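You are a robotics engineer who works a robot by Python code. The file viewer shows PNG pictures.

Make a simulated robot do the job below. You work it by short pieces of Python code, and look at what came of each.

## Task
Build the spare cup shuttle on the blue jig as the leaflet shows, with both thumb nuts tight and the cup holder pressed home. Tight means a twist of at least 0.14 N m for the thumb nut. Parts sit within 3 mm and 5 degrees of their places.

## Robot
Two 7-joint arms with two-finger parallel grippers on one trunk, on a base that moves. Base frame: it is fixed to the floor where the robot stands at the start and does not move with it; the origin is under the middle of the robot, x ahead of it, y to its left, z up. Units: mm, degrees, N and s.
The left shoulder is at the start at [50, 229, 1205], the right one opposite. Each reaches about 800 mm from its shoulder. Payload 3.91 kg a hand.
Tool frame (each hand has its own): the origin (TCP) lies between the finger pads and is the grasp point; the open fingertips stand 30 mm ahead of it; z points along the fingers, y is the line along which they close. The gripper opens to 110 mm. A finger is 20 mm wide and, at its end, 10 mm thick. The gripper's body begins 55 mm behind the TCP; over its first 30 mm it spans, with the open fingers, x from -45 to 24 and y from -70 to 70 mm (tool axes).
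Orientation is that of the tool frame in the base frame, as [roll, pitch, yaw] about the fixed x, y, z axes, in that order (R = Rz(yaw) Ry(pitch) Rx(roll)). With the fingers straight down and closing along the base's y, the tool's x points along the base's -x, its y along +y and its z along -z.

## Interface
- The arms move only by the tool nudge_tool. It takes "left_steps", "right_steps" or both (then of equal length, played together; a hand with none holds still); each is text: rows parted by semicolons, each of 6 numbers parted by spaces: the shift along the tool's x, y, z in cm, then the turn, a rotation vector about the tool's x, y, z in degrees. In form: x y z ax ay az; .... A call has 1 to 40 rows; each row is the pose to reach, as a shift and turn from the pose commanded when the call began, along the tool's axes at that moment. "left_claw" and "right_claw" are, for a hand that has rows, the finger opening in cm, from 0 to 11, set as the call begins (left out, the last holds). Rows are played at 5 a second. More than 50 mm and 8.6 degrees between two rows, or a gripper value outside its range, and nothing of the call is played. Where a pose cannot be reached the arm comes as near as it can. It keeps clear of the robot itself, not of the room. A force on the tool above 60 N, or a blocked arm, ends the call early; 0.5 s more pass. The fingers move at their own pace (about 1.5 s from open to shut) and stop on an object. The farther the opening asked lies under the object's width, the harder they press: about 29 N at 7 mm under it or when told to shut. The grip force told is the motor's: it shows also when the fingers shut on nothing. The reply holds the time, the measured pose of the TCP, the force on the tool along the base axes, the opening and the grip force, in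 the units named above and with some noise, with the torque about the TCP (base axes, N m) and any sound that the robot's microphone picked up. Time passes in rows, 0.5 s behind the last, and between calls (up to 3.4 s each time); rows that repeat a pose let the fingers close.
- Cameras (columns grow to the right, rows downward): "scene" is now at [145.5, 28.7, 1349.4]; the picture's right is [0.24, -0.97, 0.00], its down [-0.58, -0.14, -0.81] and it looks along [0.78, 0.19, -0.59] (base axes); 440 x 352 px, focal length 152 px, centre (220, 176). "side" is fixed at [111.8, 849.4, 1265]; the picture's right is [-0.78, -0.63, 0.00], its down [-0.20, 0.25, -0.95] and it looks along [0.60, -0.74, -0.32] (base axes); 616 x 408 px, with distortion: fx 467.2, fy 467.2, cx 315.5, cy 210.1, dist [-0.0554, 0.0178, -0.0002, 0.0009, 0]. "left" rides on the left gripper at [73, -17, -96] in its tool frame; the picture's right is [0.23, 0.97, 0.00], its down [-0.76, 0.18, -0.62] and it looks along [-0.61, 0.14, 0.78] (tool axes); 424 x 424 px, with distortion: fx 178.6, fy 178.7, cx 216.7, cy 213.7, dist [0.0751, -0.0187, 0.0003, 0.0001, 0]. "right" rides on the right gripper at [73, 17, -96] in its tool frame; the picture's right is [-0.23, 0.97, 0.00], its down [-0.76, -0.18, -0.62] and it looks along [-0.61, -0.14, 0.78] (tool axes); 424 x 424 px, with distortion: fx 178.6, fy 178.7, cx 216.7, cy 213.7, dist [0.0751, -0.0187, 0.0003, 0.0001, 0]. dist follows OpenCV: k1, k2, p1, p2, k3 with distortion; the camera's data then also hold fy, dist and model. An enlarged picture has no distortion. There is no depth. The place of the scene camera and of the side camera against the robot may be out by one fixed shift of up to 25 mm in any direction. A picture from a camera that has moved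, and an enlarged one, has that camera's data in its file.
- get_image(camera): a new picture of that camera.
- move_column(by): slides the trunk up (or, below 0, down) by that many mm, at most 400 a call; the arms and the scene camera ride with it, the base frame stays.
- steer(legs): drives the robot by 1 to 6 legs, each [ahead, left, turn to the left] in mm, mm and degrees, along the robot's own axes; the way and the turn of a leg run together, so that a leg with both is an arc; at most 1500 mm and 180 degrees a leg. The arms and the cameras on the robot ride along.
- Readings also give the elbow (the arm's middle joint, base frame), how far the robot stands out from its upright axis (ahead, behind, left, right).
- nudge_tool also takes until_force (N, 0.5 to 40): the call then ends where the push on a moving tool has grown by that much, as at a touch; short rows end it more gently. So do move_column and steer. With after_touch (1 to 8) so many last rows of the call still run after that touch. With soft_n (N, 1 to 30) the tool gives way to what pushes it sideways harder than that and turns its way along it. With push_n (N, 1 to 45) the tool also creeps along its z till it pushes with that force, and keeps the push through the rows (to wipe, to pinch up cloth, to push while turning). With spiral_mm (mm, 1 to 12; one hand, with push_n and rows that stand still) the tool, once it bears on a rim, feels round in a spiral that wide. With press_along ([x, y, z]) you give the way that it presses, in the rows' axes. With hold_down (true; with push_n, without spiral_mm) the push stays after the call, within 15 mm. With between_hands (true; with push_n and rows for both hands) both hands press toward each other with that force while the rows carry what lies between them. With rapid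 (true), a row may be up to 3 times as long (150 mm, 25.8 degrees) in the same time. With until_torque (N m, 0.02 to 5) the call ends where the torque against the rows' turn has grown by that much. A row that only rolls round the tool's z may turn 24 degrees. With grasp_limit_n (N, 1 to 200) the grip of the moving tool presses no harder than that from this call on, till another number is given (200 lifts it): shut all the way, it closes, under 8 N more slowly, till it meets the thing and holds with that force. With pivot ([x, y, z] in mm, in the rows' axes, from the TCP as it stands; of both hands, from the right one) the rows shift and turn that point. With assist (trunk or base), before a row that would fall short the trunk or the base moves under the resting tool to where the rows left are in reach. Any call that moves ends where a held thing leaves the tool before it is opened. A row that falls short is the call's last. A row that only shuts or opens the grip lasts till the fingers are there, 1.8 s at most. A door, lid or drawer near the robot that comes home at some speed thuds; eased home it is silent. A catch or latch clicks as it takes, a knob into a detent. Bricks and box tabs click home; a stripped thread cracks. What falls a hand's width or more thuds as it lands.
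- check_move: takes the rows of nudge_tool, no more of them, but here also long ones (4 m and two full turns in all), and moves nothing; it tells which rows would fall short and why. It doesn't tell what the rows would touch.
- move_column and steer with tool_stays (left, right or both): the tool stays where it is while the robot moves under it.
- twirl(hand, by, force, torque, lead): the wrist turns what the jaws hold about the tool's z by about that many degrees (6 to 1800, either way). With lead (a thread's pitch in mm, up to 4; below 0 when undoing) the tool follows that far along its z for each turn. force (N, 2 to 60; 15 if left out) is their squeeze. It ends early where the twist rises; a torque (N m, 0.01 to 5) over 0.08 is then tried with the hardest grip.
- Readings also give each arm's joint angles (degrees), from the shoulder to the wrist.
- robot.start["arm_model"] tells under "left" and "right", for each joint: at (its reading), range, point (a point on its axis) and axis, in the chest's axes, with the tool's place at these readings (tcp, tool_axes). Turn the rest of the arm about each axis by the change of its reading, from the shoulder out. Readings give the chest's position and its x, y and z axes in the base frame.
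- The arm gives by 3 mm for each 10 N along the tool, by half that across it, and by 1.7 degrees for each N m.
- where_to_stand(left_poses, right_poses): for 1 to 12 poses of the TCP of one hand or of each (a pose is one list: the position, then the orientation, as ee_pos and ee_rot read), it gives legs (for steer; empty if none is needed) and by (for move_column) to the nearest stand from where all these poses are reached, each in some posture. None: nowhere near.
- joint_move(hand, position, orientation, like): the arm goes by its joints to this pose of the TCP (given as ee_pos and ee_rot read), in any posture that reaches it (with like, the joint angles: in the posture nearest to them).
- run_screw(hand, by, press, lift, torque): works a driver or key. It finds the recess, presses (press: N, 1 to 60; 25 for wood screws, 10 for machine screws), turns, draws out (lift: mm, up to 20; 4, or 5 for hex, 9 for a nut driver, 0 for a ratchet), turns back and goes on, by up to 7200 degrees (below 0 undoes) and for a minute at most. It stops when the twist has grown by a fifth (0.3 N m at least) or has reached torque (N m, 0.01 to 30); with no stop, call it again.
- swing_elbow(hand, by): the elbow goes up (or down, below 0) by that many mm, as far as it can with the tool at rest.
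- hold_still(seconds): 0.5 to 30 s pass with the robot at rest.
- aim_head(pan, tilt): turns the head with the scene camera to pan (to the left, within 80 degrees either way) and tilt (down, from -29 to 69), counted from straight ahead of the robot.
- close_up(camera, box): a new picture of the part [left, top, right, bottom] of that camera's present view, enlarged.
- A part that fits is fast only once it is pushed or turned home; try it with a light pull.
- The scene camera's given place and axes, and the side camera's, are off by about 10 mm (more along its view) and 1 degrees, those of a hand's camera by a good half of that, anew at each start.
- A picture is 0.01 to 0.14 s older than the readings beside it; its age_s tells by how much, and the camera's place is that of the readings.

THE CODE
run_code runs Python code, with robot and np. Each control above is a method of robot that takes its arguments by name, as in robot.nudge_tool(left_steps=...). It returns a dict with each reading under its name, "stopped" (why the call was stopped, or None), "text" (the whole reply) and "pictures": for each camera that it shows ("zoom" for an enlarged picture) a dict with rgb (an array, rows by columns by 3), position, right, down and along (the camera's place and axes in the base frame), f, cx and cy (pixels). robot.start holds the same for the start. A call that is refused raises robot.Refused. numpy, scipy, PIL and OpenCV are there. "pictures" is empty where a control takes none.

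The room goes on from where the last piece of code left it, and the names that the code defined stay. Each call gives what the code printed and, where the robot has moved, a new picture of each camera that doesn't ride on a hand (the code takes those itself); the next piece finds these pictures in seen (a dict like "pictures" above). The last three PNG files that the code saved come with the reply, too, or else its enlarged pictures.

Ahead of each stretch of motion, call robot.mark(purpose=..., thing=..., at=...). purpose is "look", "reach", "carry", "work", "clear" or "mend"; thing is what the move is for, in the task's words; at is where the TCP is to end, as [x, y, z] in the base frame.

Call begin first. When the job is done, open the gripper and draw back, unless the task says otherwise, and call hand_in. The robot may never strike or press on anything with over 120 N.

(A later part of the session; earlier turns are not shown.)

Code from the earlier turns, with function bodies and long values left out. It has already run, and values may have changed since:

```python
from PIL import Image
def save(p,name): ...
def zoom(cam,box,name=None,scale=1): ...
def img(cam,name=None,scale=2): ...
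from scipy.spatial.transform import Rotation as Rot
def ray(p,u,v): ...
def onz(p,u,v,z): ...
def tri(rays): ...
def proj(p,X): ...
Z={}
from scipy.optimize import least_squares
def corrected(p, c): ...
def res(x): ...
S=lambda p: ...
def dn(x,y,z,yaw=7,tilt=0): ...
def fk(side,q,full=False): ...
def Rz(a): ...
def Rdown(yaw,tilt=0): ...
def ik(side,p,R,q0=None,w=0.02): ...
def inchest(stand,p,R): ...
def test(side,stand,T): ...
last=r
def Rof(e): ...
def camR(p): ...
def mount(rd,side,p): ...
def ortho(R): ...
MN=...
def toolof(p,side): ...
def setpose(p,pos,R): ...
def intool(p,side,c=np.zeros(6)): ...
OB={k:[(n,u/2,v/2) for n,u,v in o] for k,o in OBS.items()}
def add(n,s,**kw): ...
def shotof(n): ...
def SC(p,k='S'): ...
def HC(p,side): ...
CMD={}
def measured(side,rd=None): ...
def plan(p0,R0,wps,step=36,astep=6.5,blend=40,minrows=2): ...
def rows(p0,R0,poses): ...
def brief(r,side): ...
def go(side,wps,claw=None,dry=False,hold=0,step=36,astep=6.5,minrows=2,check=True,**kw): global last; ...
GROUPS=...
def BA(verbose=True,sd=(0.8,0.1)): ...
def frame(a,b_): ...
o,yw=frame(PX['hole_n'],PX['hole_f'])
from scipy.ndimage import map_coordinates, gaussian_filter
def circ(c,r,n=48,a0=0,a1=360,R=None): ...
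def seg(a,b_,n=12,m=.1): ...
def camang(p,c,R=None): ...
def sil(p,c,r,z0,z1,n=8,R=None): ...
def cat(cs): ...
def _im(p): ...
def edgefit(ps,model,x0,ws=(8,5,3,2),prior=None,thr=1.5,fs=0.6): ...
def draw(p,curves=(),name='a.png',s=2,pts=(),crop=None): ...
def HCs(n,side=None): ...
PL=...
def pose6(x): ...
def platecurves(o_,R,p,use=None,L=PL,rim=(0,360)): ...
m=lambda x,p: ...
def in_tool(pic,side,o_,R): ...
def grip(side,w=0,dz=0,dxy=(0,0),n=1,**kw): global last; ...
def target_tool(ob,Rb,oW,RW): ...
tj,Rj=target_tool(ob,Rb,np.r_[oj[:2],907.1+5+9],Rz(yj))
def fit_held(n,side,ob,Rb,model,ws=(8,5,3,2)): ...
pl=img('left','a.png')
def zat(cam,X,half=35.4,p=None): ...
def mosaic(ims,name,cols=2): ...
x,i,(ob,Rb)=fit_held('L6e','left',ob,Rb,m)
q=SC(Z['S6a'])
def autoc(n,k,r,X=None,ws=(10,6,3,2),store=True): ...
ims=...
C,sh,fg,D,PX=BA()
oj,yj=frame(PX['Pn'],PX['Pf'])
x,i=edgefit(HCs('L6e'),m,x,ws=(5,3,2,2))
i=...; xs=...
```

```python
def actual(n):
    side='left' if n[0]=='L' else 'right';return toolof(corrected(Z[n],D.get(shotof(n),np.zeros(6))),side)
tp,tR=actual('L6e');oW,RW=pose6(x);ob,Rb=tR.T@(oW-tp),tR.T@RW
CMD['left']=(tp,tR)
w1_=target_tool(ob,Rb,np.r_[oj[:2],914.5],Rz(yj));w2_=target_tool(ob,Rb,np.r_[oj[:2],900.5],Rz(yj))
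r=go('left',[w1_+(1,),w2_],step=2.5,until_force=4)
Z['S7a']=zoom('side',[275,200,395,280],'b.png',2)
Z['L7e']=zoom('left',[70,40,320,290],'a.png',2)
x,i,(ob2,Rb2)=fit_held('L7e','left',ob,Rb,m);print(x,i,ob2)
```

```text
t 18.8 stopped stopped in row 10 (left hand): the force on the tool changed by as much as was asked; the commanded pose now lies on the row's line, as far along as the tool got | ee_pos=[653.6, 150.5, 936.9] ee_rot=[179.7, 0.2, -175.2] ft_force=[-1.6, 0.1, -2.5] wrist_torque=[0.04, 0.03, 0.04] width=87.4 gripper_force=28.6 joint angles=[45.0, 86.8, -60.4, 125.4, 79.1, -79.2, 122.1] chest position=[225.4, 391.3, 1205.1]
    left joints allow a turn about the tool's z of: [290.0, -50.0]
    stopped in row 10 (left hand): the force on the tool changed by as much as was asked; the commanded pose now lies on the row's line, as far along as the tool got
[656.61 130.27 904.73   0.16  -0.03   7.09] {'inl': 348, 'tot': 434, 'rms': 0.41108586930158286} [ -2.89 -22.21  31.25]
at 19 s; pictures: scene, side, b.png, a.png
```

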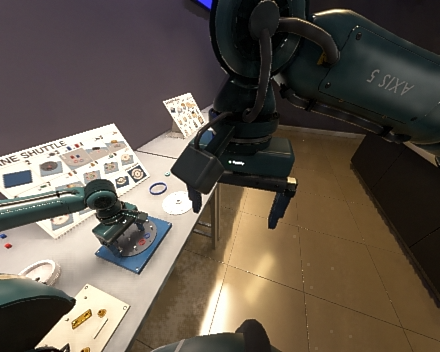

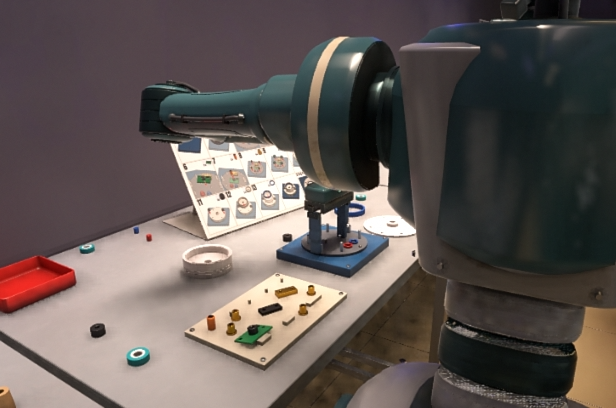

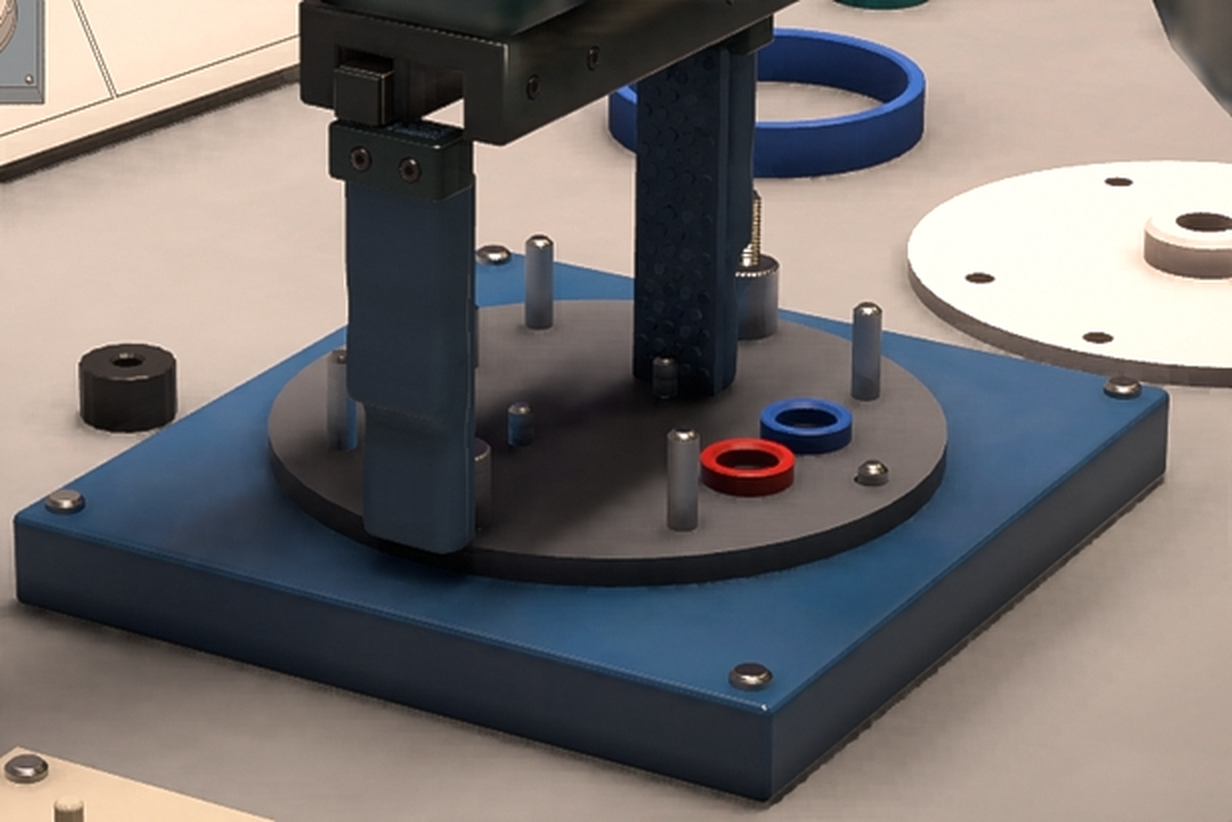

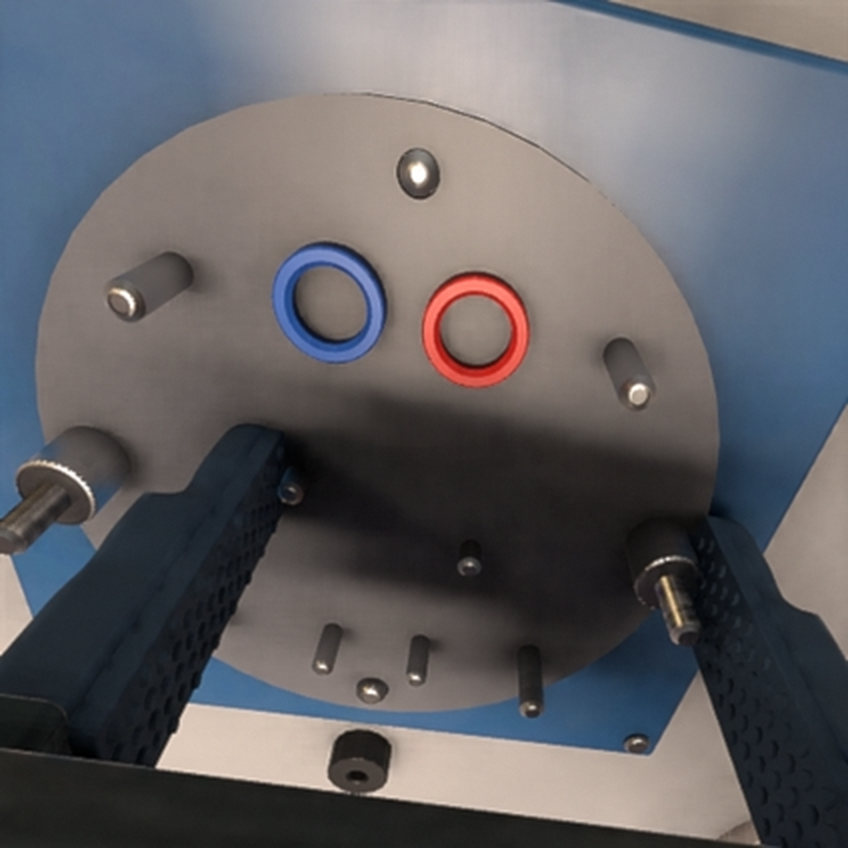

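```python
q=SC(Z['S7a'])
def mm(x,p):
    a=camang(p,oj);return [circ([*oj[:2],x[0]],68.65,30,a+5,a+80),circ([*oj[:2],x[0]],68.65,20,a+100,a+150),circ([*oj[:2],x[1]],68.65,30,a+5,a+75)]
xx,i=edgefit(q,mm,[904.5,899],ws=(5,3,2));print(xx,i)
ims=[draw(q,mm(xx,q),None,2,crop=(560,300,1200,820))]
# jig top from near pin's base in the first picture
q=SC(Z['S0jig'])
def mj(x,p):
    cs=[]
    for k,r_ in (('Pn',3),('Pf',4)):
        a=camang(p,PX[k]);cs.append(circ([*PX[k][:2],x[0]],r_,12,a-60,a+60))
    return cs
xx,i=edgefit(q,mj,[897.3],ws=(4,2));print(xx,i)
ims.append(draw(q,mj(xx,q),None,2,crop=(330,200,970,720)));mosaic(ims,'a.png')
```

```text
[903.81 897.99] {'inl': 77, 'tot': 80, 'rms': 0.3292533230058563}
[897.8] {'inl': 24, 'tot': 24, 'rms': 0.24614672237687651}
at 19 s; pictures: a.png
```

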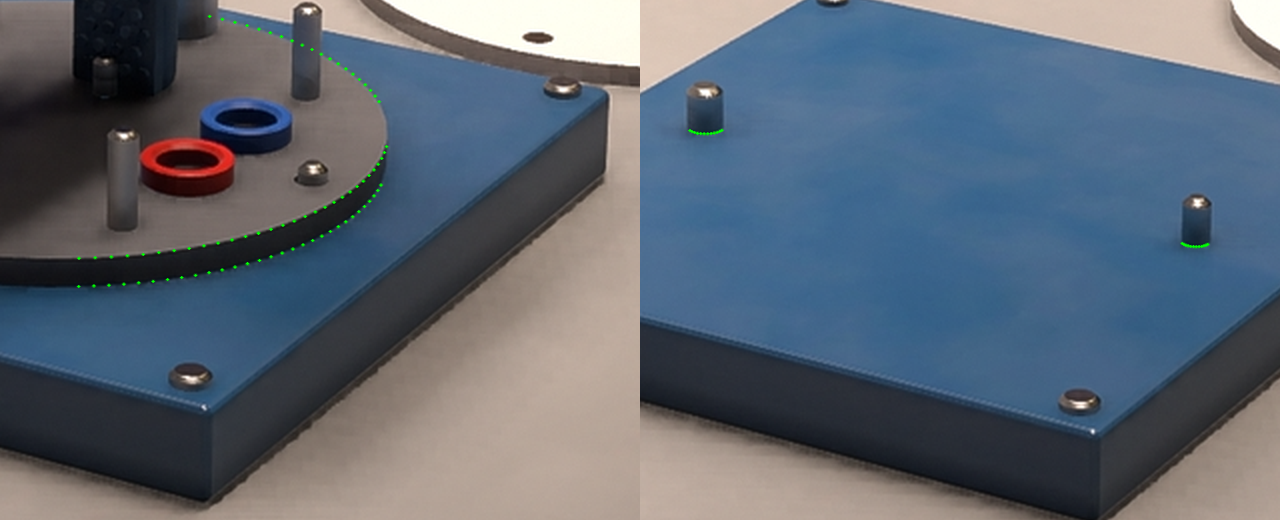

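```python
ZT=878.;ZP=903.7
print('rail corners',[onz(intool(pl,'left',C[0]),u/2,v/2,-55) for u,v in [(38,520),(795,613)]])
blue=onz(SC(Z['S0base']),756/2,102/2,892.1);print(blue)
robot.mark(purpose='clear',thing='base plate',at=[653,150,990])
r=grip('left',99,dz=-0.3,n=2)
Z['L8e']=zoom('left',[70,40,320,290])
def tcp_for(X,R,pt=(0,0,30)): return np.array(X,float)-R@np.array(pt,float)
Rm=Rdown(-20,15)
gb=tcp_for([*blue[:2],ZT+11],Rm,(0,0,27));hb=gb-Rm[:,2]*35+[0,8,0]
p0,R0=CMD['left']
wp=[(p0+[0,0,55],R0,25),(np.array([880,400,1010.]),Rdown(-10,8),130),(hb+[-25,20,20],Rm,25),(hb,Rm)]
go('left',wp,dry=True)
```

```text
rail corners [array([ 23.23, -53.77, -55.  ]), array([ 24.07,  53.22, -55.  ])]
[1086.11  329.51  892.1 ]
t 19.5 stopped None | ee_pos=[653.8, 150.2, 936.6] ee_rot=[179.8, 0.2, -175.2] ft_force=[0.1, 0.2, 1.6] wrist_torque=[-0.11, -0.03, 0.01] width=99.3 gripper_force=0.0 joint angles=[44.9, 86.7, -60.4, 125.3, 79.0, -79.1, 122.1] chest position=[225.2, 391.5, 1205.2]
    left joints allow a turn about the tool's z of: [290.0, -50.0]
18 rows every row is in reach
at 20 s; pictures: scene, side, 108_zoom.png
```

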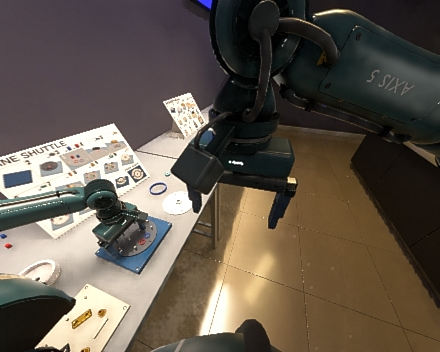

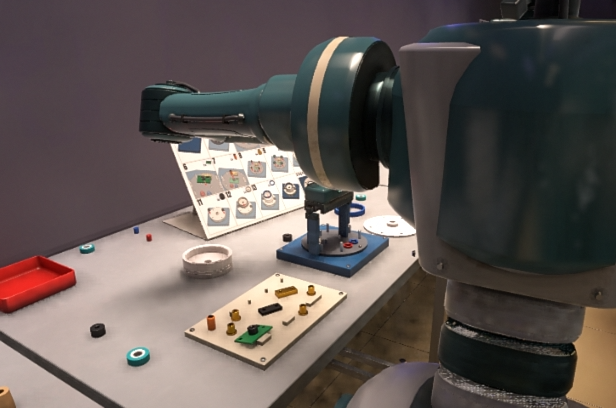

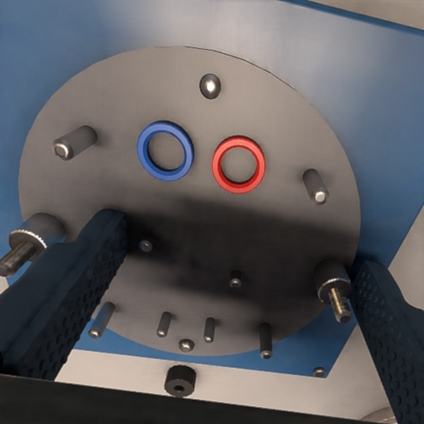

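```python
x,i,(ob2,Rb2)=fit_held('L8e','left',ob,Rb,m);print(x,i,ob2)
r=go('left',[(p0+[0,0,42],R0,12),(p0+[14,16,58],R0)],step=30)
robot.mark(purpose='reach',thing='blue magnet',at=gb.round().tolist())
r=go('left',wp[1:],claw=28)
pl=img('left','a.png');print(toolof(pl,'left')[0],hb)
```

```text
[656.62 130.17 904.59  -0.03  -0.01   7.09] {'inl': 350, 'tot': 434, 'rms': 0.4206162837006975} [ -2.71 -21.91  31.1 ]
t 21.0 stopped None | ee_pos=[667.3, 165.1, 993.9] ee_rot=[179.8, 0.2, -175.2] ft_force=[0.8, 0.2, -0.3] wrist_torque=[0.0, 0.01, -0.03] width=99.4 gripper_force=0.0 joint angles=[49.2, 93.8, -55.3, 127.9, 88.2, -84.0, 118.1] chest position=[225.3, 391.4, 1205.1]
    left joints allow a turn about the tool's z of: [290.0, -50.0]
t 24.9 stopped None | ee_pos=[1071.6, 343.4, 948.6] ee_rot=[179.8, 14.8, 160.1] ft_force=[0.1, 0.5, 0.0] wrist_torque=[0.04, -0.03, 0.0] width=27.9 gripper_force=0.1 joint angles=[62.1, 97.9, -89.2, 49.5, 109.0, -57.9, 7.5] chest position=[225.3, 391.3, 1205.3]
    left joints allow a turn about the tool's z of: [180.0, -160.0]
[1071.21  343.12  948.69] [1071.03  343.    948.89]
at 25 s; pictures: scene, side, a.png
```

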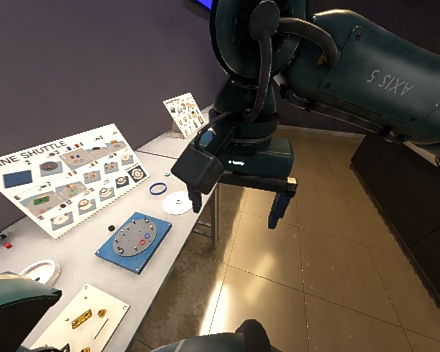

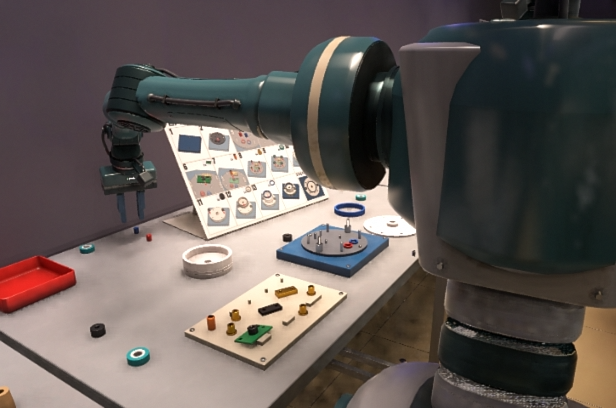

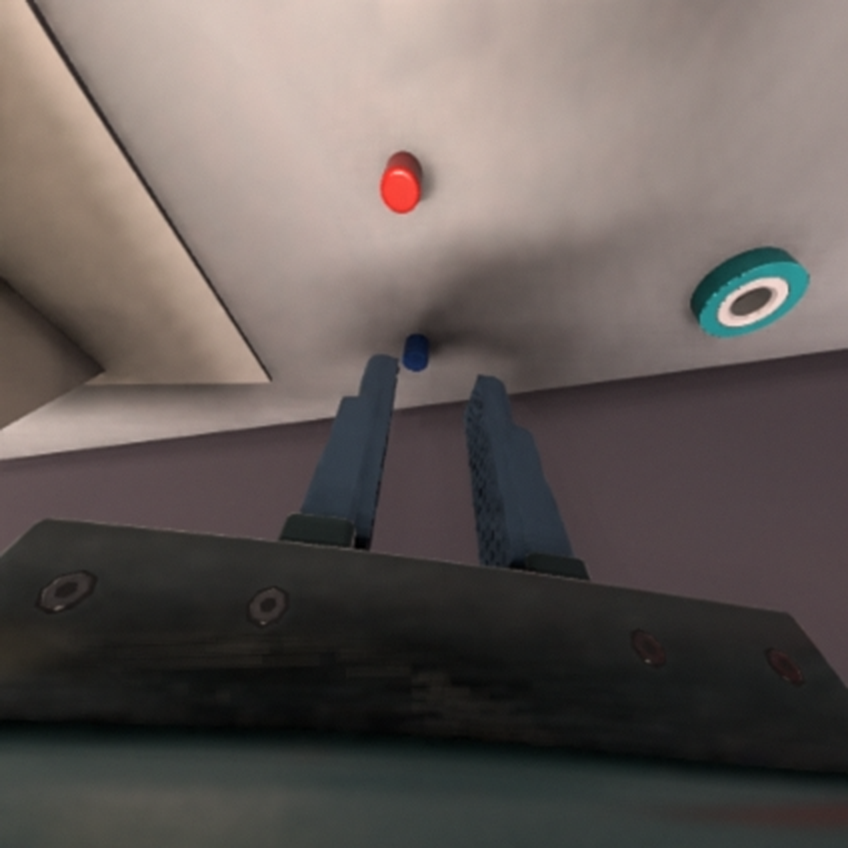

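```python
def cyl(p,c,r,h,ch=0.5,R=None,bottom=True,top=True,z0=0):
    R_=np.eye(3) if R is None else R;c=np.array(c,float);a=camang(p,c,R)
    cs=sil(p,c,r,z0+ch,h-ch,8,R)
    if bottom: cs.append(circ(c+R_[:,2]*(z0+ch*.7),r-ch*.2,14,a-70,a+70,R))
    if top: cs.append(circ(c+R_[:,2]*(h-ch*.25),r-ch*.6,14,a+110,a+250,R))
    return cs
Z['L9a']=zat('left',blue);Z['L9b']=zat('left',PX['red']);Z['L9c']=zat('left',PX['w1'],45)
Z['S9a']=zat('side',(blue+PX['red'])/2,34)
ims=[];FIT={}
for n,X in (('L9a',blue),('L9b',PX['red'])):
    mm=lambda x,p:cyl(p,[x[0],x[1],x[2]],x[3],x[4])
    xs,i=edgefit([HCs(n),SC(Z['S9a'])],mm,[X[0],X[1],ZT,6,14],ws=(12,8,4,2,2));print(n,xs,i);FIT[n]=xs
    ims.append(draw(HCs(n),mm(xs,HCs(n)),None,1))
ims.append(autoc('L9c','w1',5.3,store=False))
q=SC(Z['S9a']);ims.append(draw(q,mm(FIT['L9a'],q)+mm(FIT['L9b'],q),None,1,crop=(96,0,520,424)))
mosaic(ims,'a.png')
```

```text
L9a [1085.14  330.42  878.76    5.65   13.93] {'inl': 57, 'tot': 88, 'rms': 0.32904215311041485}
L9b [1023.19  335.97  877.3     6.16   13.63] {'inl': 45, 'tot': 88, 'rms': 0.3427067451855775}
w1 [1076.2  454.2    5.8] {'inl': 50, 'tot': 48, 'rms': 0.15100773427483108} [206.43 225.68]
at 25 s; pictures: a.png
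```

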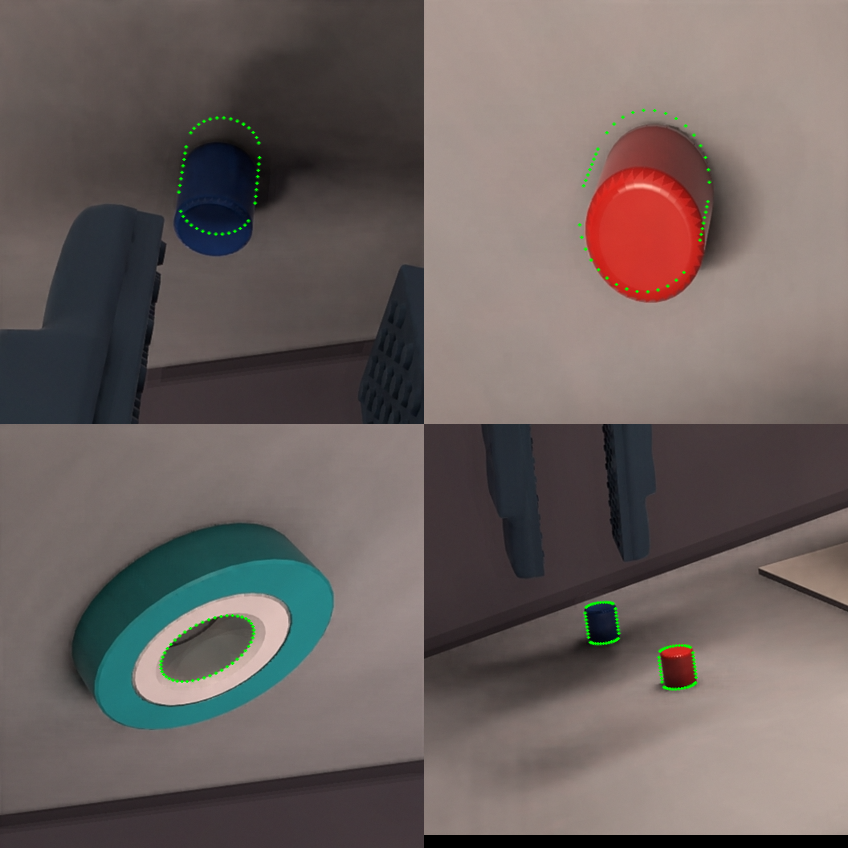

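```python
add('L9a',1,blue=(213,228));add('L9b',1,red=(221.5,236));add('L9c',1,w1=(206.4,225.7));add('S0base',2,blue=(756,103))
OB['red']=[o_ for o_ in OB['red'] if o_[0]!='L2b']
GROUPS.append(['red','blue'])
C,sh,fg,D,PX=BA()
print({k:PX[k].round(1).tolist() for k in ['red','blue','w1','hole_n','Pn','Pf']})
ims=[]
for n,k in (('L9a','blue'),('L9b','red')):
    mm=lambda x,p:cyl(p,[x[0],x[1],PX[k][2]-x[3]],x[2],x[3],.8)
    xs,i=edgefit(HCs(n),mm,[*PX[k][:2],5.9,13],ws=(8,4,2,2));print(n,xs,i);FIT[k]=xs
    ims.append(draw(HCs(n),mm(xs,HCs(n)),None,1))
mosaic(ims,'a.png')
```

```text
cost 48.24322431395423 187
[[  1.32  -4.98  11.43   0.12  -0.6    0.33]
 [ -2.44  -4.12  -2.04   0.75  -0.05  -0.52]
 [ -2.41   5.61   8.12  -0.06  -0.23   0.25]
 [  4.88 -10.45 -26.63  -1.08   0.54  -0.5 ]] [ 1.42  4.26 17.38] [ 9.52 29.9 ]
{'C0': [0.01, -0.12, -0.0, 0.01, 0.0, -0.0], 'C1': [0.06, -0.02, -0.04, -0.03, 0.01, -0.01], 'L0': [-0.46, -0.37, 0.31, 0.07, -0.04, 0.03], 'L1': [1.26, -0.13, -0.69, 0.04, 0.09, 0.09], 'L2': [-0.2, -0.57, -0.28, -0.03, -0.01, 0.03], 'L6': [0.25, 0.07, 0.07, -0.06, -0.04, -0.14], 'L9': [-0.6, -0.7, -1.28, 0.07, -0.0, 0.01], 'R0': [-0.25, -0.15, -0.02, 0.04, -0.01, 0.04]}
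{'red': [1022.1, 336.2, 891.2], 'blue': [1088.9, 328.4, 891.2], 'w1': [1074.8, 454.2, 888.2], 'hole_n': [899.0, 423.9, 883.9], 'Pn': [598.0, 121.7, 907.0], 'Pf': [716.6, 136.1, 907.0]}
L9a [1089.37  328.33    5.96   14.27] {'inl': 42, 'tot': 44, 'rms': 0.3642434569669761}
L9b [1022.83  335.89    6.03   15.63] {'inl': 33, 'tot': 44, 'rms': 0.4008274134471109}
at 25 s; pictures: a.png
```

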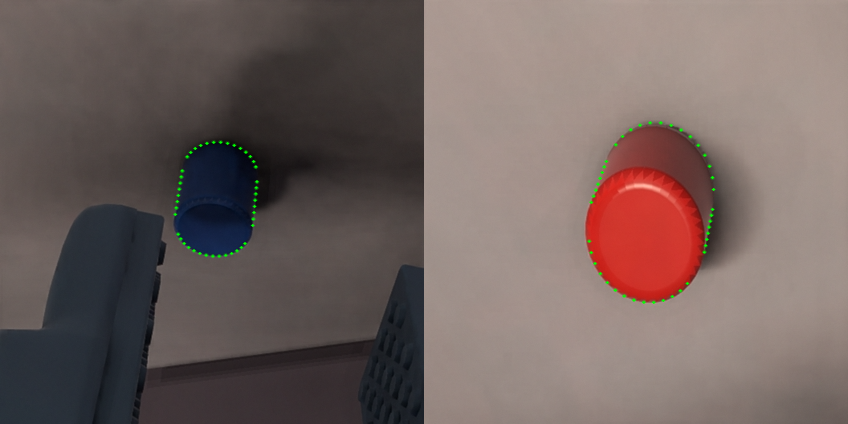

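```python
CMD['left']=actual('L9a')
Xb=np.array([1089.1,328.4,891.2])
gb=tcp_for(Xb-[0,0,3],Rm,(0,0,27))
r=go('left',[(gb-Rm[:,2]*15,Rm,8),(gb,Rm)],step=16)
Z['L10a']=zat('left',Xb-[0,0,5],45)
p=HC(Z['L10a'],'left');mm=lambda x,p:cyl(p,[x[0],x[1],877.2],6,14,.8)
xs,i=edgefit(p,mm,Xb[:2],ws=(12,8,4,2,2));print(xs,i,in_tool(Z['L10a'],'left',np.r_[xs,888.2],np.eye(3))[0])
Z['S10a']=zat('side',Xb+[0,0,15],34)
mosaic([draw(p,mm(xs,p),None,1),Z['S10a']['rgb']],'a.png')
```

```text
t 26.3 stopped None | ee_pos=[1084.7, 332.0, 913.9] ee_rot=[179.9, 15.5, 160.0] ft_force=[-0.4, -0.2, 0.0] wrist_torque=[-0.03, 0.01, -0.02] width=27.9 gripper_force=0.2 joint angles=[59.3, 90.5, -94.0, 39.5, 117.5, -53.5, 2.3] chest position=[225.2, 391.4, 1205.3]
    left joints allow a turn about the tool's z of: [170.0, -170.0]
numpy/_core/fromnumeric.py:3860: RuntimeWarning: Mean of empty slice.
  return _methods._mean(a, axis=axis, dtype=dtype,
numpy/_core/_methods.py:144: RuntimeWarning: invalid value encountered in scalar divide
  ret = ret.dtype.type(ret / rcount)
[1089.1  328.4] {'inl': 0, 'tot': 44, 'rms': nan} [ 0.88 -0.82 24.92]
at 26 s; pictures: scene, side, a.png
```

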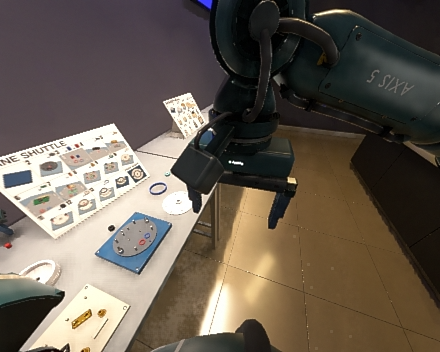

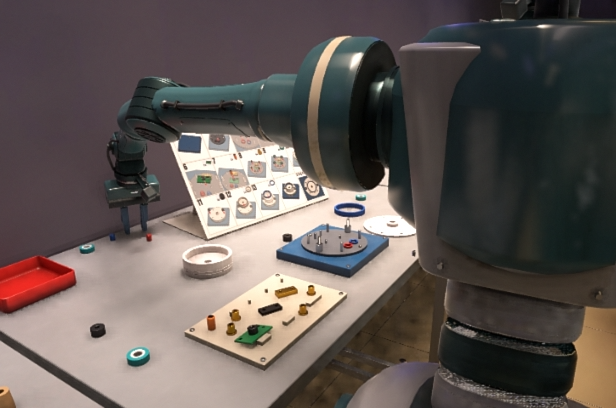

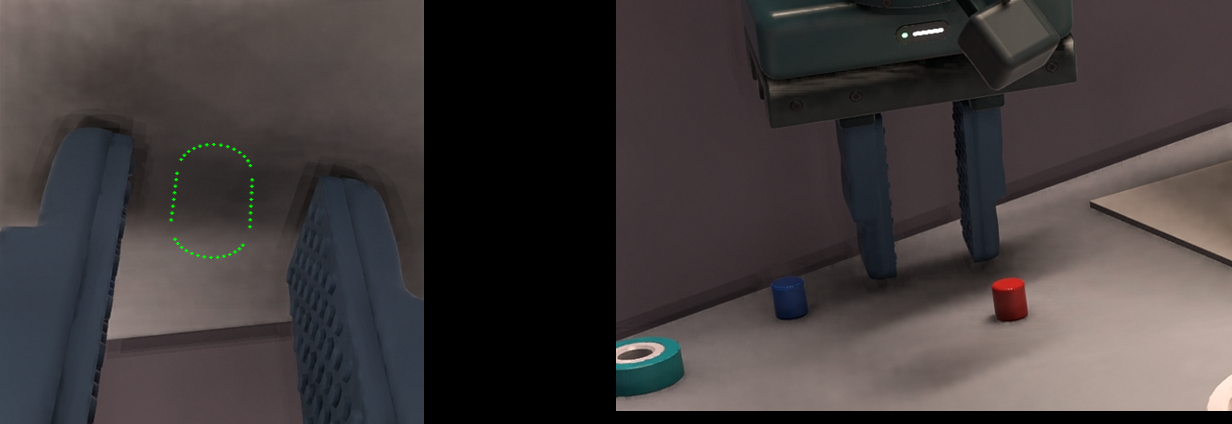

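```python
b2=onz(SC(Z['S10a']),788-616,282,891.2);print(b2)
pl=img('left','a.png')
Z['L10b']=zat('left',b2,45);Z['S10b']=zat('side',b2,34)
mosaic([draw(HC(Z['L10b'],'left'),name=None,s=1,pts=[b2]),draw(SC(Z['S10b']),name=None,s=1,pts=[b2,PX['red'],PX['w1']])],'b.png')
print(last['text'])
```

```text
[1090.67  387.29  891.2 ]
time: 26.3
left_ee_pos: [1084.7, 332.0, 913.9]
left_ee_rot: [179.9, 15.5, 160.0]
left_ft_force: [-0.4, -0.2, 0.0]
left_wrist_torque: [-0.03, 0.01, -0.02]
left_width: 27.9
left_gripper_force: 0.2
left_joint angles: [59.3, 90.5, -94.0, 39.5, 117.5, -53.5, 2.3]
left_elbow: [766.4, 435.5, 1197.6]
right_ee_pos: [319.7, 117.4, 1222.8]
right_ee_rot: [180.0, 0.1, 101.8]
right_ft_force: [-0.2, -0.2, -0.9]
right_wrist_torque: [0.01, 0.03, 0.02]
right_width: 110.0
right_gripper_force: 0.0
right_joint angles: [110.9, 6.8, -70.0, 103.3, -63.7, 105.5, -76.2]
right_elbow: [53.8, 8.2, 1322.5]
left joints allow a turn about the tool's z of: [170.0, -170.0]
trunk travel left (down, up): [-426.0, 77.0]
robot x, y, heading: [226.9, 393.6, -78.1]
stands out: [403.0, 295.0, 865.0, 307.0]
chest position: [225.2, 391.4, 1205.3]
chest axes: [[0.2046, -0.9788, 0.0], [0.9788, 0.2046, 0.0], [0.0, 0.0, 1.0]]
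head pan, tilt: [13.9, 36.3]
at 26 s; pictures: a.png, b.png
```

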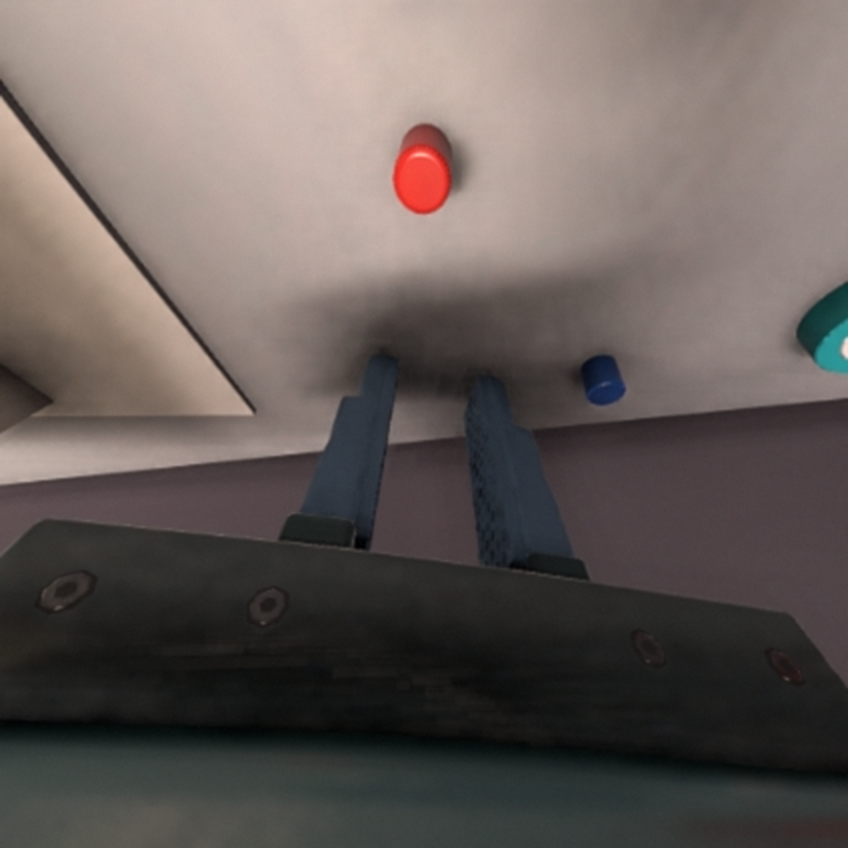

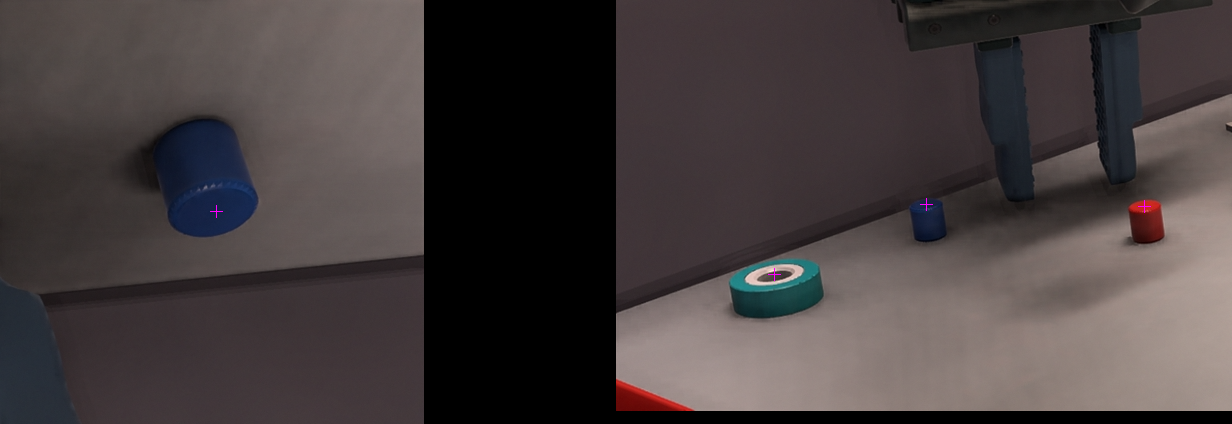

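```python
Z['L10c']=zat('left',PX['red'],40)
p=HC(Z['L10b'],'left');mm=lambda x,p:cyl(p,[x[0],x[1],877.2],6,14,.8)
x0=onz(p,212.5,210,891.2)[:2]
xs,i=edgefit(p,mm,x0,ws=(8,4,2,2));print(x0,xs,i)
xr,i=edgefit(HC(Z['L10c'],'left'),mm,PX['red'][:2],ws=(20,12,8,4,2,2));print('red',xr,i)
Xb=np.r_[xs,891.2];Rm=Rdown(-5,15)
CMD['left']=toolof(Z['L10b'],'left');p0,R0=CMD['left']
gb=tcp_for(Xb-[0,0,3],Rm,(0,0,27))
robot.mark(purpose='mend',thing='blue magnet',at=gb.round().tolist())
r=go('left',[(p0-R0[:,2]*24,R0,10),(gb-Rm[:,2]*24,Rm,10),(gb,Rm)],step=18)
Z['L11a']=zat('left',Xb-[0,0,5],45)
p=HC(Z['L11a'],'left')
xs,i=edgefit(p,mm,Xb[:2],ws=(14,8,4,2,2));print(xs,i,in_tool(Z['L11a'],'left',np.r_[xs,888.2],np.eye(3))[0])
Z['S11a']=zat('side',Xb+[0,0,15],34)
mosaic([draw(p,mm(xs,p),None,1),Z['S11a']['rgb']],'a.png')
```

```text
[1090.21  386.62] [1091.14  386.84] {'inl': 28, 'tot': 44, 'rms': 0.5203280111619175}
red [1023.57  335.97] {'inl': 27, 'tot': 44, 'rms': 0.4987964584310315}
t 28.2 stopped None | ee_pos=[1085.6, 387.0, 915.4] ee_rot=[179.8, 14.8, 174.8] ft_force=[-0.4, 0.6, 0.3] wrist_torque=[0.04, -0.01, 0.02] width=27.9 gripper_force=0.2 joint angles=[57.6, 94.5, -98.2, 40.5, 120.7, -52.7, 13.6] chest position=[225.3, 391.4, 1205.3]
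    left joints allow a turn about the tool's z of: [180.0, -160.0]
[1093.64  387.22] {'inl': 19, 'tot': 44, 'rms': 0.32899605109214475} [-1.31 -1.12 29.34]
at 28 s; pictures: scene, side, a.png
```

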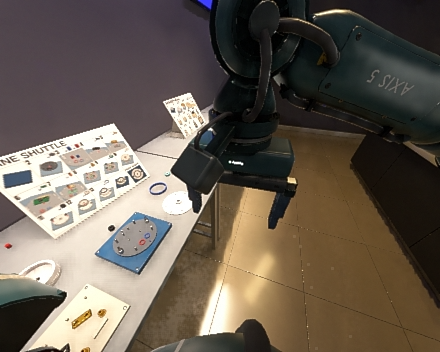

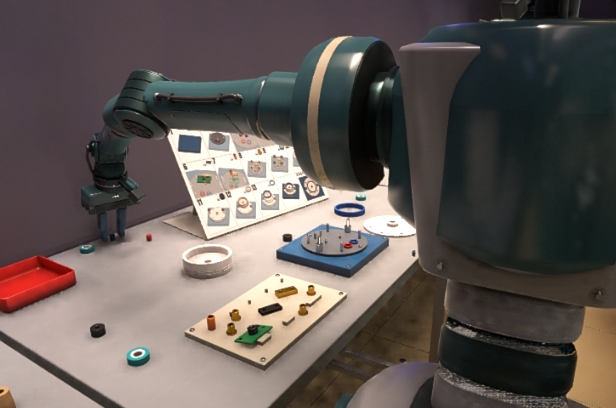

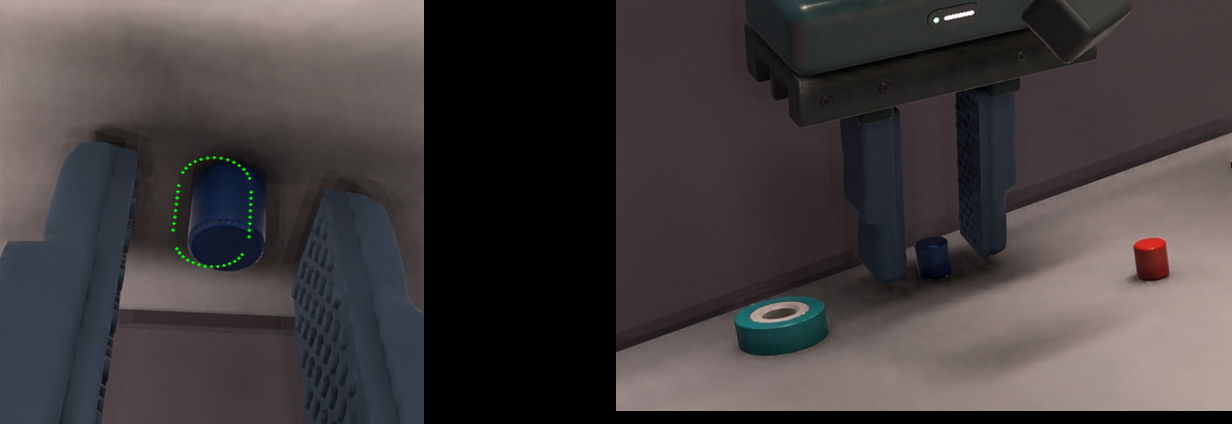

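```python
def coarse(p,model,x0,rad=30,free=(0,1)):
    x0=np.array(x0,float);P,T=cat(model(x0,p));uv=proj(p,P);t=proj(p,P+.05*T)-uv;t/=np.linalg.norm(t,axis=1)[:,None]+1e-12;n=np.stack([-t[:,1],t[:,0]],1)
    gs=[np.gradient(gaussian_filter(ch,1.0)) for ch in _im(p)]
    g=np.arange(-rad,rad+1,1.);S_=np.stack(np.meshgrid(g,g),-1).reshape(-1,2);q=uv[None]+S_[:,None];N=0;Tt=0
    for gy_,gx_ in gs:
        a=map_coordinates(gx_,[q[...,1]-.5,q[...,0]-.5],order=1,mode='nearest');b_=map_coordinates(gy_,[q[...,1]-.5,q[...,0]-.5],order=1,mode='nearest')
        N=N+(a*n[:,0]+b_*n[:,1])**2;Tt=Tt+(a*t[:,0]+b_*t[:,1])**2
    sc=(np.minimum(np.sqrt(N),14)-np.minimum(np.sqrt(Tt),14)).mean(1);d=S_[sc.argmax()];free=list(free)
    def f(y):
        x=x0.copy();x[free]=y;return (proj(p,cat(model(x,p))[0])-uv-d).ravel()
    x=x0.copy();x[free]=least_squares(f,x0[free]).x;return x
def cfit(p,model,x0,rad=30,free=(0,1),ws=(4,3,2,2),**kw): return edgefit(p,model,coarse(p,model,x0,rad,free),ws=ws,**kw)
xs,i=cfit(p,mm,Xb[:2]);print(xs,i,in_tool(Z['L11a'],'left',np.r_[xs,888.2],np.eye(3))[0])
q=SC(Z['S11a']);tp,tR=CMD['left']
def finger_edges(tp,tR,w,sgn):
    W=lambda a:tp+tR@np.array(a,float);y=sgn*w/2
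    return [seg(W([9.5,y,-10]),W([9.5,y,29]),10),seg(W([9.5,y,30]),W([9.5,y+sgn*3,30]),3)]
mosaic([draw(p,mm(xs,p),None,1),draw(q,mm(Xb[:2],q)+finger_edges(tp,tR,27.9,1)+finger_edges(tp,tR,27.9,-1),None,2,crop=(400,250,1016,674))],'a.png')
```

```text
[1094.13  389.67] {'inl': 37, 'tot': 44, 'rms': 0.5532411868615565} [-1.57  1.37 29.41]
at 28 s; pictures: a.png
```

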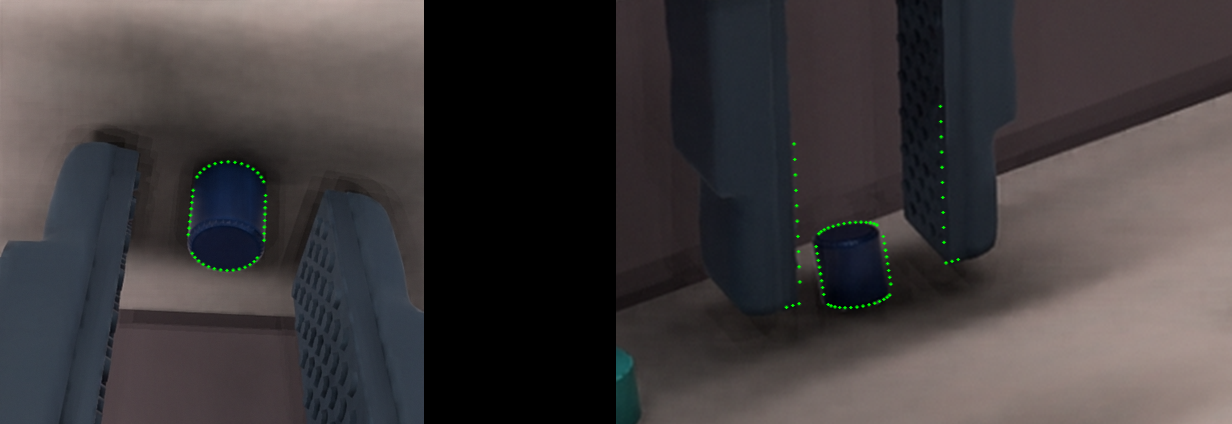

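```python
VAR={'left':0.5,'right':1.0}
def upd(side,r,q=0.4,qa=0.6):
    p,R=CMD[side];pm,Rm_=measured(side,r);P=VAR[side]+q*q;K=P/(P+0.6)
    CMD[side]=(p+K*(pm-p),Rot.from_rotvec(min(qa,1)*Rot.from_matrix(Rm_@R.T).as_rotvec()).as_matrix()@R);VAR[side]=P*(1-K)
    return pm-p
def HK(p,side,pose=None):
    tp,tR=pose or CMD[side];t,Rm_=MN[side];return HC(setpose(p,tp+tR@t,tR@Rm_),side)
def go(side,wps,claw=None,dry=False,hold=0,step=36,astep=6.5,minrows=2,check=True,**kw):
    global last
    p0,R0=CMD[side];poses=plan(p0,R0,wps,step,astep,minrows=minrows);poses+=[poses[-1]]*hold
    txt=rows(p0,R0,poses)
    if check or dry:
        c=robot.check_move(**{side+'_steps':txt})
        if dry: print(len(poses),'rows',c['text']);return c
        if 'every row is in reach' not in c['text']: print('NOT RUN:',c['text']);raise RuntimeError('check')
    a={side+'_steps':txt}
    if claw is not None: a[side+'_claw']=claw/10
    r=robot.nudge_tool(**a,**kw);last=r;brief(r,side);CMD[side]=poses[-1]
    if r['stopped'] or any(k in kw for k in ('push_n','soft_n')):
        pm,Rm_=measured(side);CMD[side]=(pm,Rm_);VAR[side]=0.6
    else:
        d=np.linalg.norm(poses[-1][0]-p0);e=upd(side,r,0.8 if d>120 else 0.3,0.6 if d>120 else 0.3);print('   reading-cmd',e.round(1))
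    return r
def brief(r,side):
    keys=['ee_pos','ee_rot','ft_force','wrist_torque','width','gripper_force','joint angles']
    skip=('left_','right_','time','trunk travel','robot x','stands out','chest','head pan','left joints','right joints','stopped in')
    print('t',r['time'],'STOP: '+r['stopped'] if r['stopped'] else '','|',' '.join(f"{k}={r[side+'_'+k]}" for k in keys))
    for ln in r['text'].split('\n'):
        if not ln.startswith(skip): print('   ',ln)
def tl(side,X):
    tp,tR=CMD[side];return tR.T@(np.array(X)-tp)
p=HK(Z['L11a'],'left');xs,i=cfit(p,mm,Xb[:2]);e=tl('left',np.r_[xs,888.2]);print(xs,i,e)
d=CMD['left'][1]@[0,e[1],0]
r=grip('left',0,dxy=d[:2],n=3)
Z['L12a']=zat('left',Xb-[0,0,5],35.4);Z['S12a']=zat('side',Xb+[0,0,15],34)
p=HK(Z['L12a'],'left');xs,i=cfit(p,mm,xs);print(xs,i,tl('left',np.r_[xs,888.2]))
mosaic([draw(p,mm(xs,p),None,1),draw(SC(Z['S12a']),mm(xs,SC(Z['S12a'])),None,2,crop=(400,250,1016,674))],'a.png')
```

```text
[1091.36  387.89] {'inl': 40, 'tot': 44, 'rms': 0.504118709292583} [-0.12  1.07 27.03]
t 28.8  | ee_pos=[1084.7, 389.3, 915.2] ee_rot=[179.8, 14.8, 174.8] ft_force=[0.3, 0.6, 0.0] wrist_torque=[-0.01, 0.01, 0.03] width=10.3 gripper_force=29.0 joint angles=[57.5, 94.7, -98.3, 40.8, 120.7, -52.5, 13.7]
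[1092.48  387.99] {'inl': 30, 'tot': 44, 'rms': 0.4350701099325309} [-1.19  0.2  27.32]
at 29 s; pictures: scene, side, a.png
```

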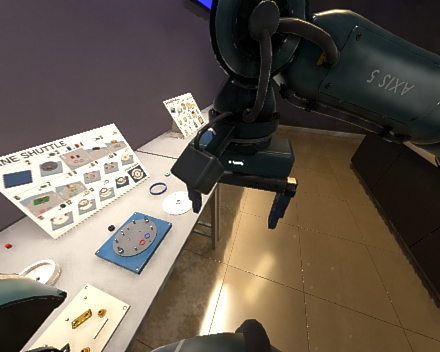

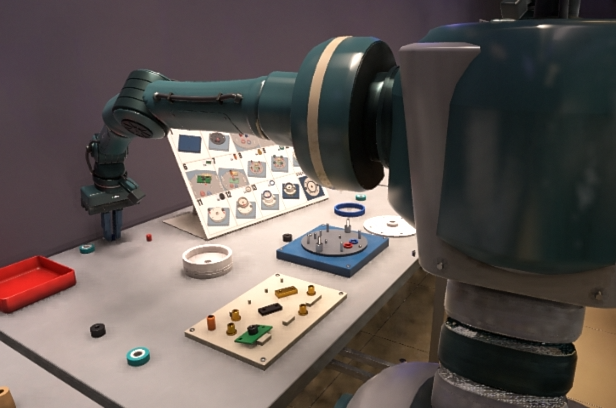

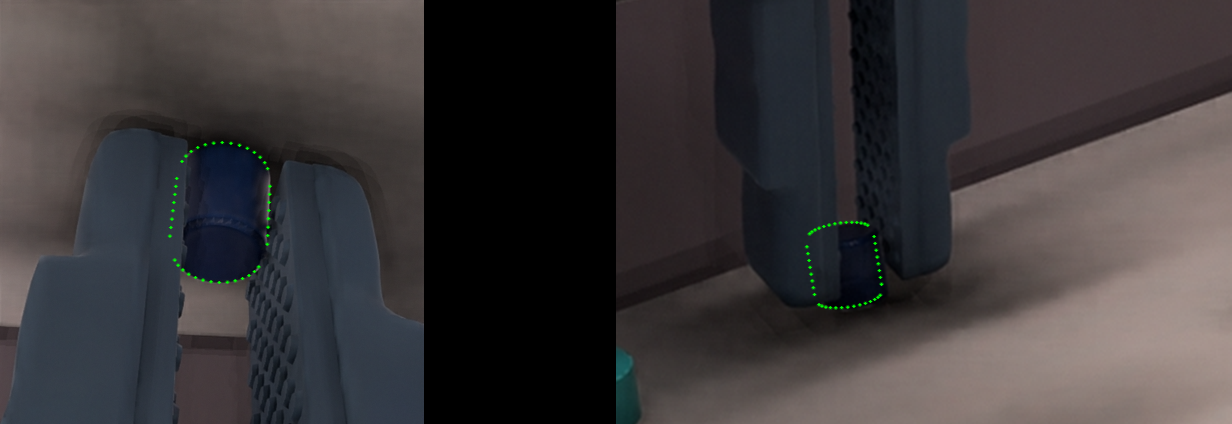

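```python
held=dict(o=tl('left',np.r_[xs,877.2]),R=CMD['left'][1].T.copy());print(held['o'])
Z['S12b']=zoom('side',[283,208,385,276])
RING=dict(ro=9.25,h=4.2,ri=6.3)
PIN={'wp':(3,18),'sp':(2.45,6.3),'mp':(2.45,12.5),'st':(6.95,14)}
def featcurves(k,c,R,p,RG=None):
    RG=RG or RING;W=lambda z:c+R[:,2]*z;a=camang(p,c,R)
    if k=='hole_n': return [circ(c,3.35,32,R=R)]
    if k=='hole_f': return [circ(c,4.25,24,R=R)]
    if k[:4]=='ring':
        d=R.T@(p['position']-c);steep=d[2]>np.hypot(d[0],d[1])
        return [circ(W(RG['h']-.2),RG['ro']-.1,20,a+105,a+255,R),circ(c,RG['ro'],16,a-75,a+75,R)]+([circ(c,RG['ri'],12,a+115,a+245,R)] if steep else sil(p,c,RG['ro'],0,RG['h']-.4,3,R))
    r_,h=PIN[k[:2]];return sil(p,c,r_,0,h,6,R)+[circ(c,r_,8,a-70,a+70,R)]
def platecurves(o_,R,p,use=None,L=None,rim=(0,360)):
    L=L or PL;cs=[]
    for k in (use or L): cs+=featcurves(k,o_+R@[L[k][0],L[k][1],0],R,p)
    if rim: cs.append(circ(o_,68.65,90,rim[0],rim[1],R=R))
    return cs
nr=[k for k in PL if k[:4]!='ring'];nh=[k for k in nr if k[:4]!='hole']
views=[]
for n,p,x0,use,pri in [('L2a',HCs('L2a'),[*o,0,0,yw],nr,None),('L3a',HC(Z['L3a'],'left'),[959.12,431,883.77,0,0,5.5],nr,None),('L8e',HC(Z['L8e'],'left'),[656.62,130.17,904.59,0,0,7.09],nh,None),('S0base',SC(Z['S0base']),[*o,0,0,yw],nr,[1,1,1,.05,.05,.2]),('S12b',SC(Z['S12b']),[*oj[:2],ZP,0,0,yj],nh,[1,1,1,.05,.05,.2])]:
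    views.append([n,p,np.array(x0,float),use,pri])
for it in range(2):
    for v in views:
        n,p,x0,use,pri=v;v[2],i=edgefit(p,lambda x,p:platecurves(*pose6(x),p,use),x0,ws=(4,2,2),prior=pri);p['pose']=pose6(v[2])
        if it: print(n,v[2],i)
    ps_=[v[1] for v in views]
    for k in nh:
        x,i=edgefit(ps_,lambda x,p:featcurves(k,p['pose'][0]+p['pose'][1]@[x[0],x[1],0],p['pose'][1],p),PL[k],ws=(3,2,2));PL[k]=tuple(x)
        if it: print(k,x,i)
def mr(x,p):
    o_,R=p['pose'];RG=dict(ro=x[4],h=x[5],ri=x[6])
    return featcurves('ring',o_+R@[x[0],x[1],0],R,p,RG)+featcurves('ring',o_+R@[x[2],x[3],0],R,p,RG)
x,i=edgefit(ps_,mr,[-38.9,-12.35,-38.9,12.35,9.25,4.2,6.3],ws=(4,3,2,2));print('rings',x,i)
PL['ringB']=tuple(x[:2]);PL['ringR']=tuple(x[2:4]);RING=dict(ro=x[4],h=x[5],ri=x[6])
draw(ps_[1],platecurves(*ps_[1]['pose'],ps_[1]),'a.png');draw(ps_[4],platecurves(*ps_[4]['pose'],ps_[4]),'b.png');
```

```text
[ 1.66  0.2  37.94]
L2a [958.54 429.67 884.21  -0.15  -0.09   5.47] {'inl': 305, 'tot': 346, 'rms': 0.2859778456775187}
L3a [958.97 431.06 883.71  -0.19  -0.1    5.46] {'inl': 302, 'tot': 346, 'rms': 0.29808476596708505}
L8e [656.55 130.18 904.47  -0.09  -0.21   7.06] {'inl': 249, 'tot': 290, 'rms': 0.2765576965795604}
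S0base [957.84 429.95 883.93  -0.05   0.01   5.61] {'inl': 325, 'tot': 346, 'rms': 0.2713397597568176}
S12b [656.22 130.65 904.72  -0.03   0.02   7.21] {'inl': 285, 'tot': 290, 'rms': 0.26356438493361495}
wp_nr [-38.79 -38.93] {'inl': 95, 'tot': 100, 'rms': 0.26788332061951353}
wp_nl [-38.77  38.82] {'inl': 95, 'tot': 100, 'rms': 0.2577843207431167}
wp_fr [ 38.97 -38.94] {'inl': 98, 'tot': 100, 'rms': 0.30054226158705694}
wp_fl [38.89 38.75] {'inl': 88, 'tot': 100, 'rms': 0.33484391882759007}
sp_r [ -2.97 -18.95] {'inl': 91, 'tot': 100, 'rms': 0.24780049848201044}
sp_l [ 9.02 18.89] {'inl': 85, 'tot': 100, 'rms': 0.2565976360532039}
mp_r [ 39.91 -11.04] {'inl': 97, 'tot': 100, 'rms': 0.21173661989702652}
mp_l [39.89 10.9 ] {'inl': 96, 'tot': 100, 'rms': 0.20144172105183084}
studR [  0.1  -59.36] {'inl': 81, 'tot': 100, 'rms': 0.3341265235268061}
studL [ 0.02 59.32] {'inl': 87, 'tot': 100, 'rms': 0.3161297123261999}
rings [-38.81 -12.66 -38.72  12.25   9.15   4.95   6.46] {'inl': 441, 'tot': 456, 'rms': 0.4154402100239922}
at 29 s; pictures: a.png, b.png
```

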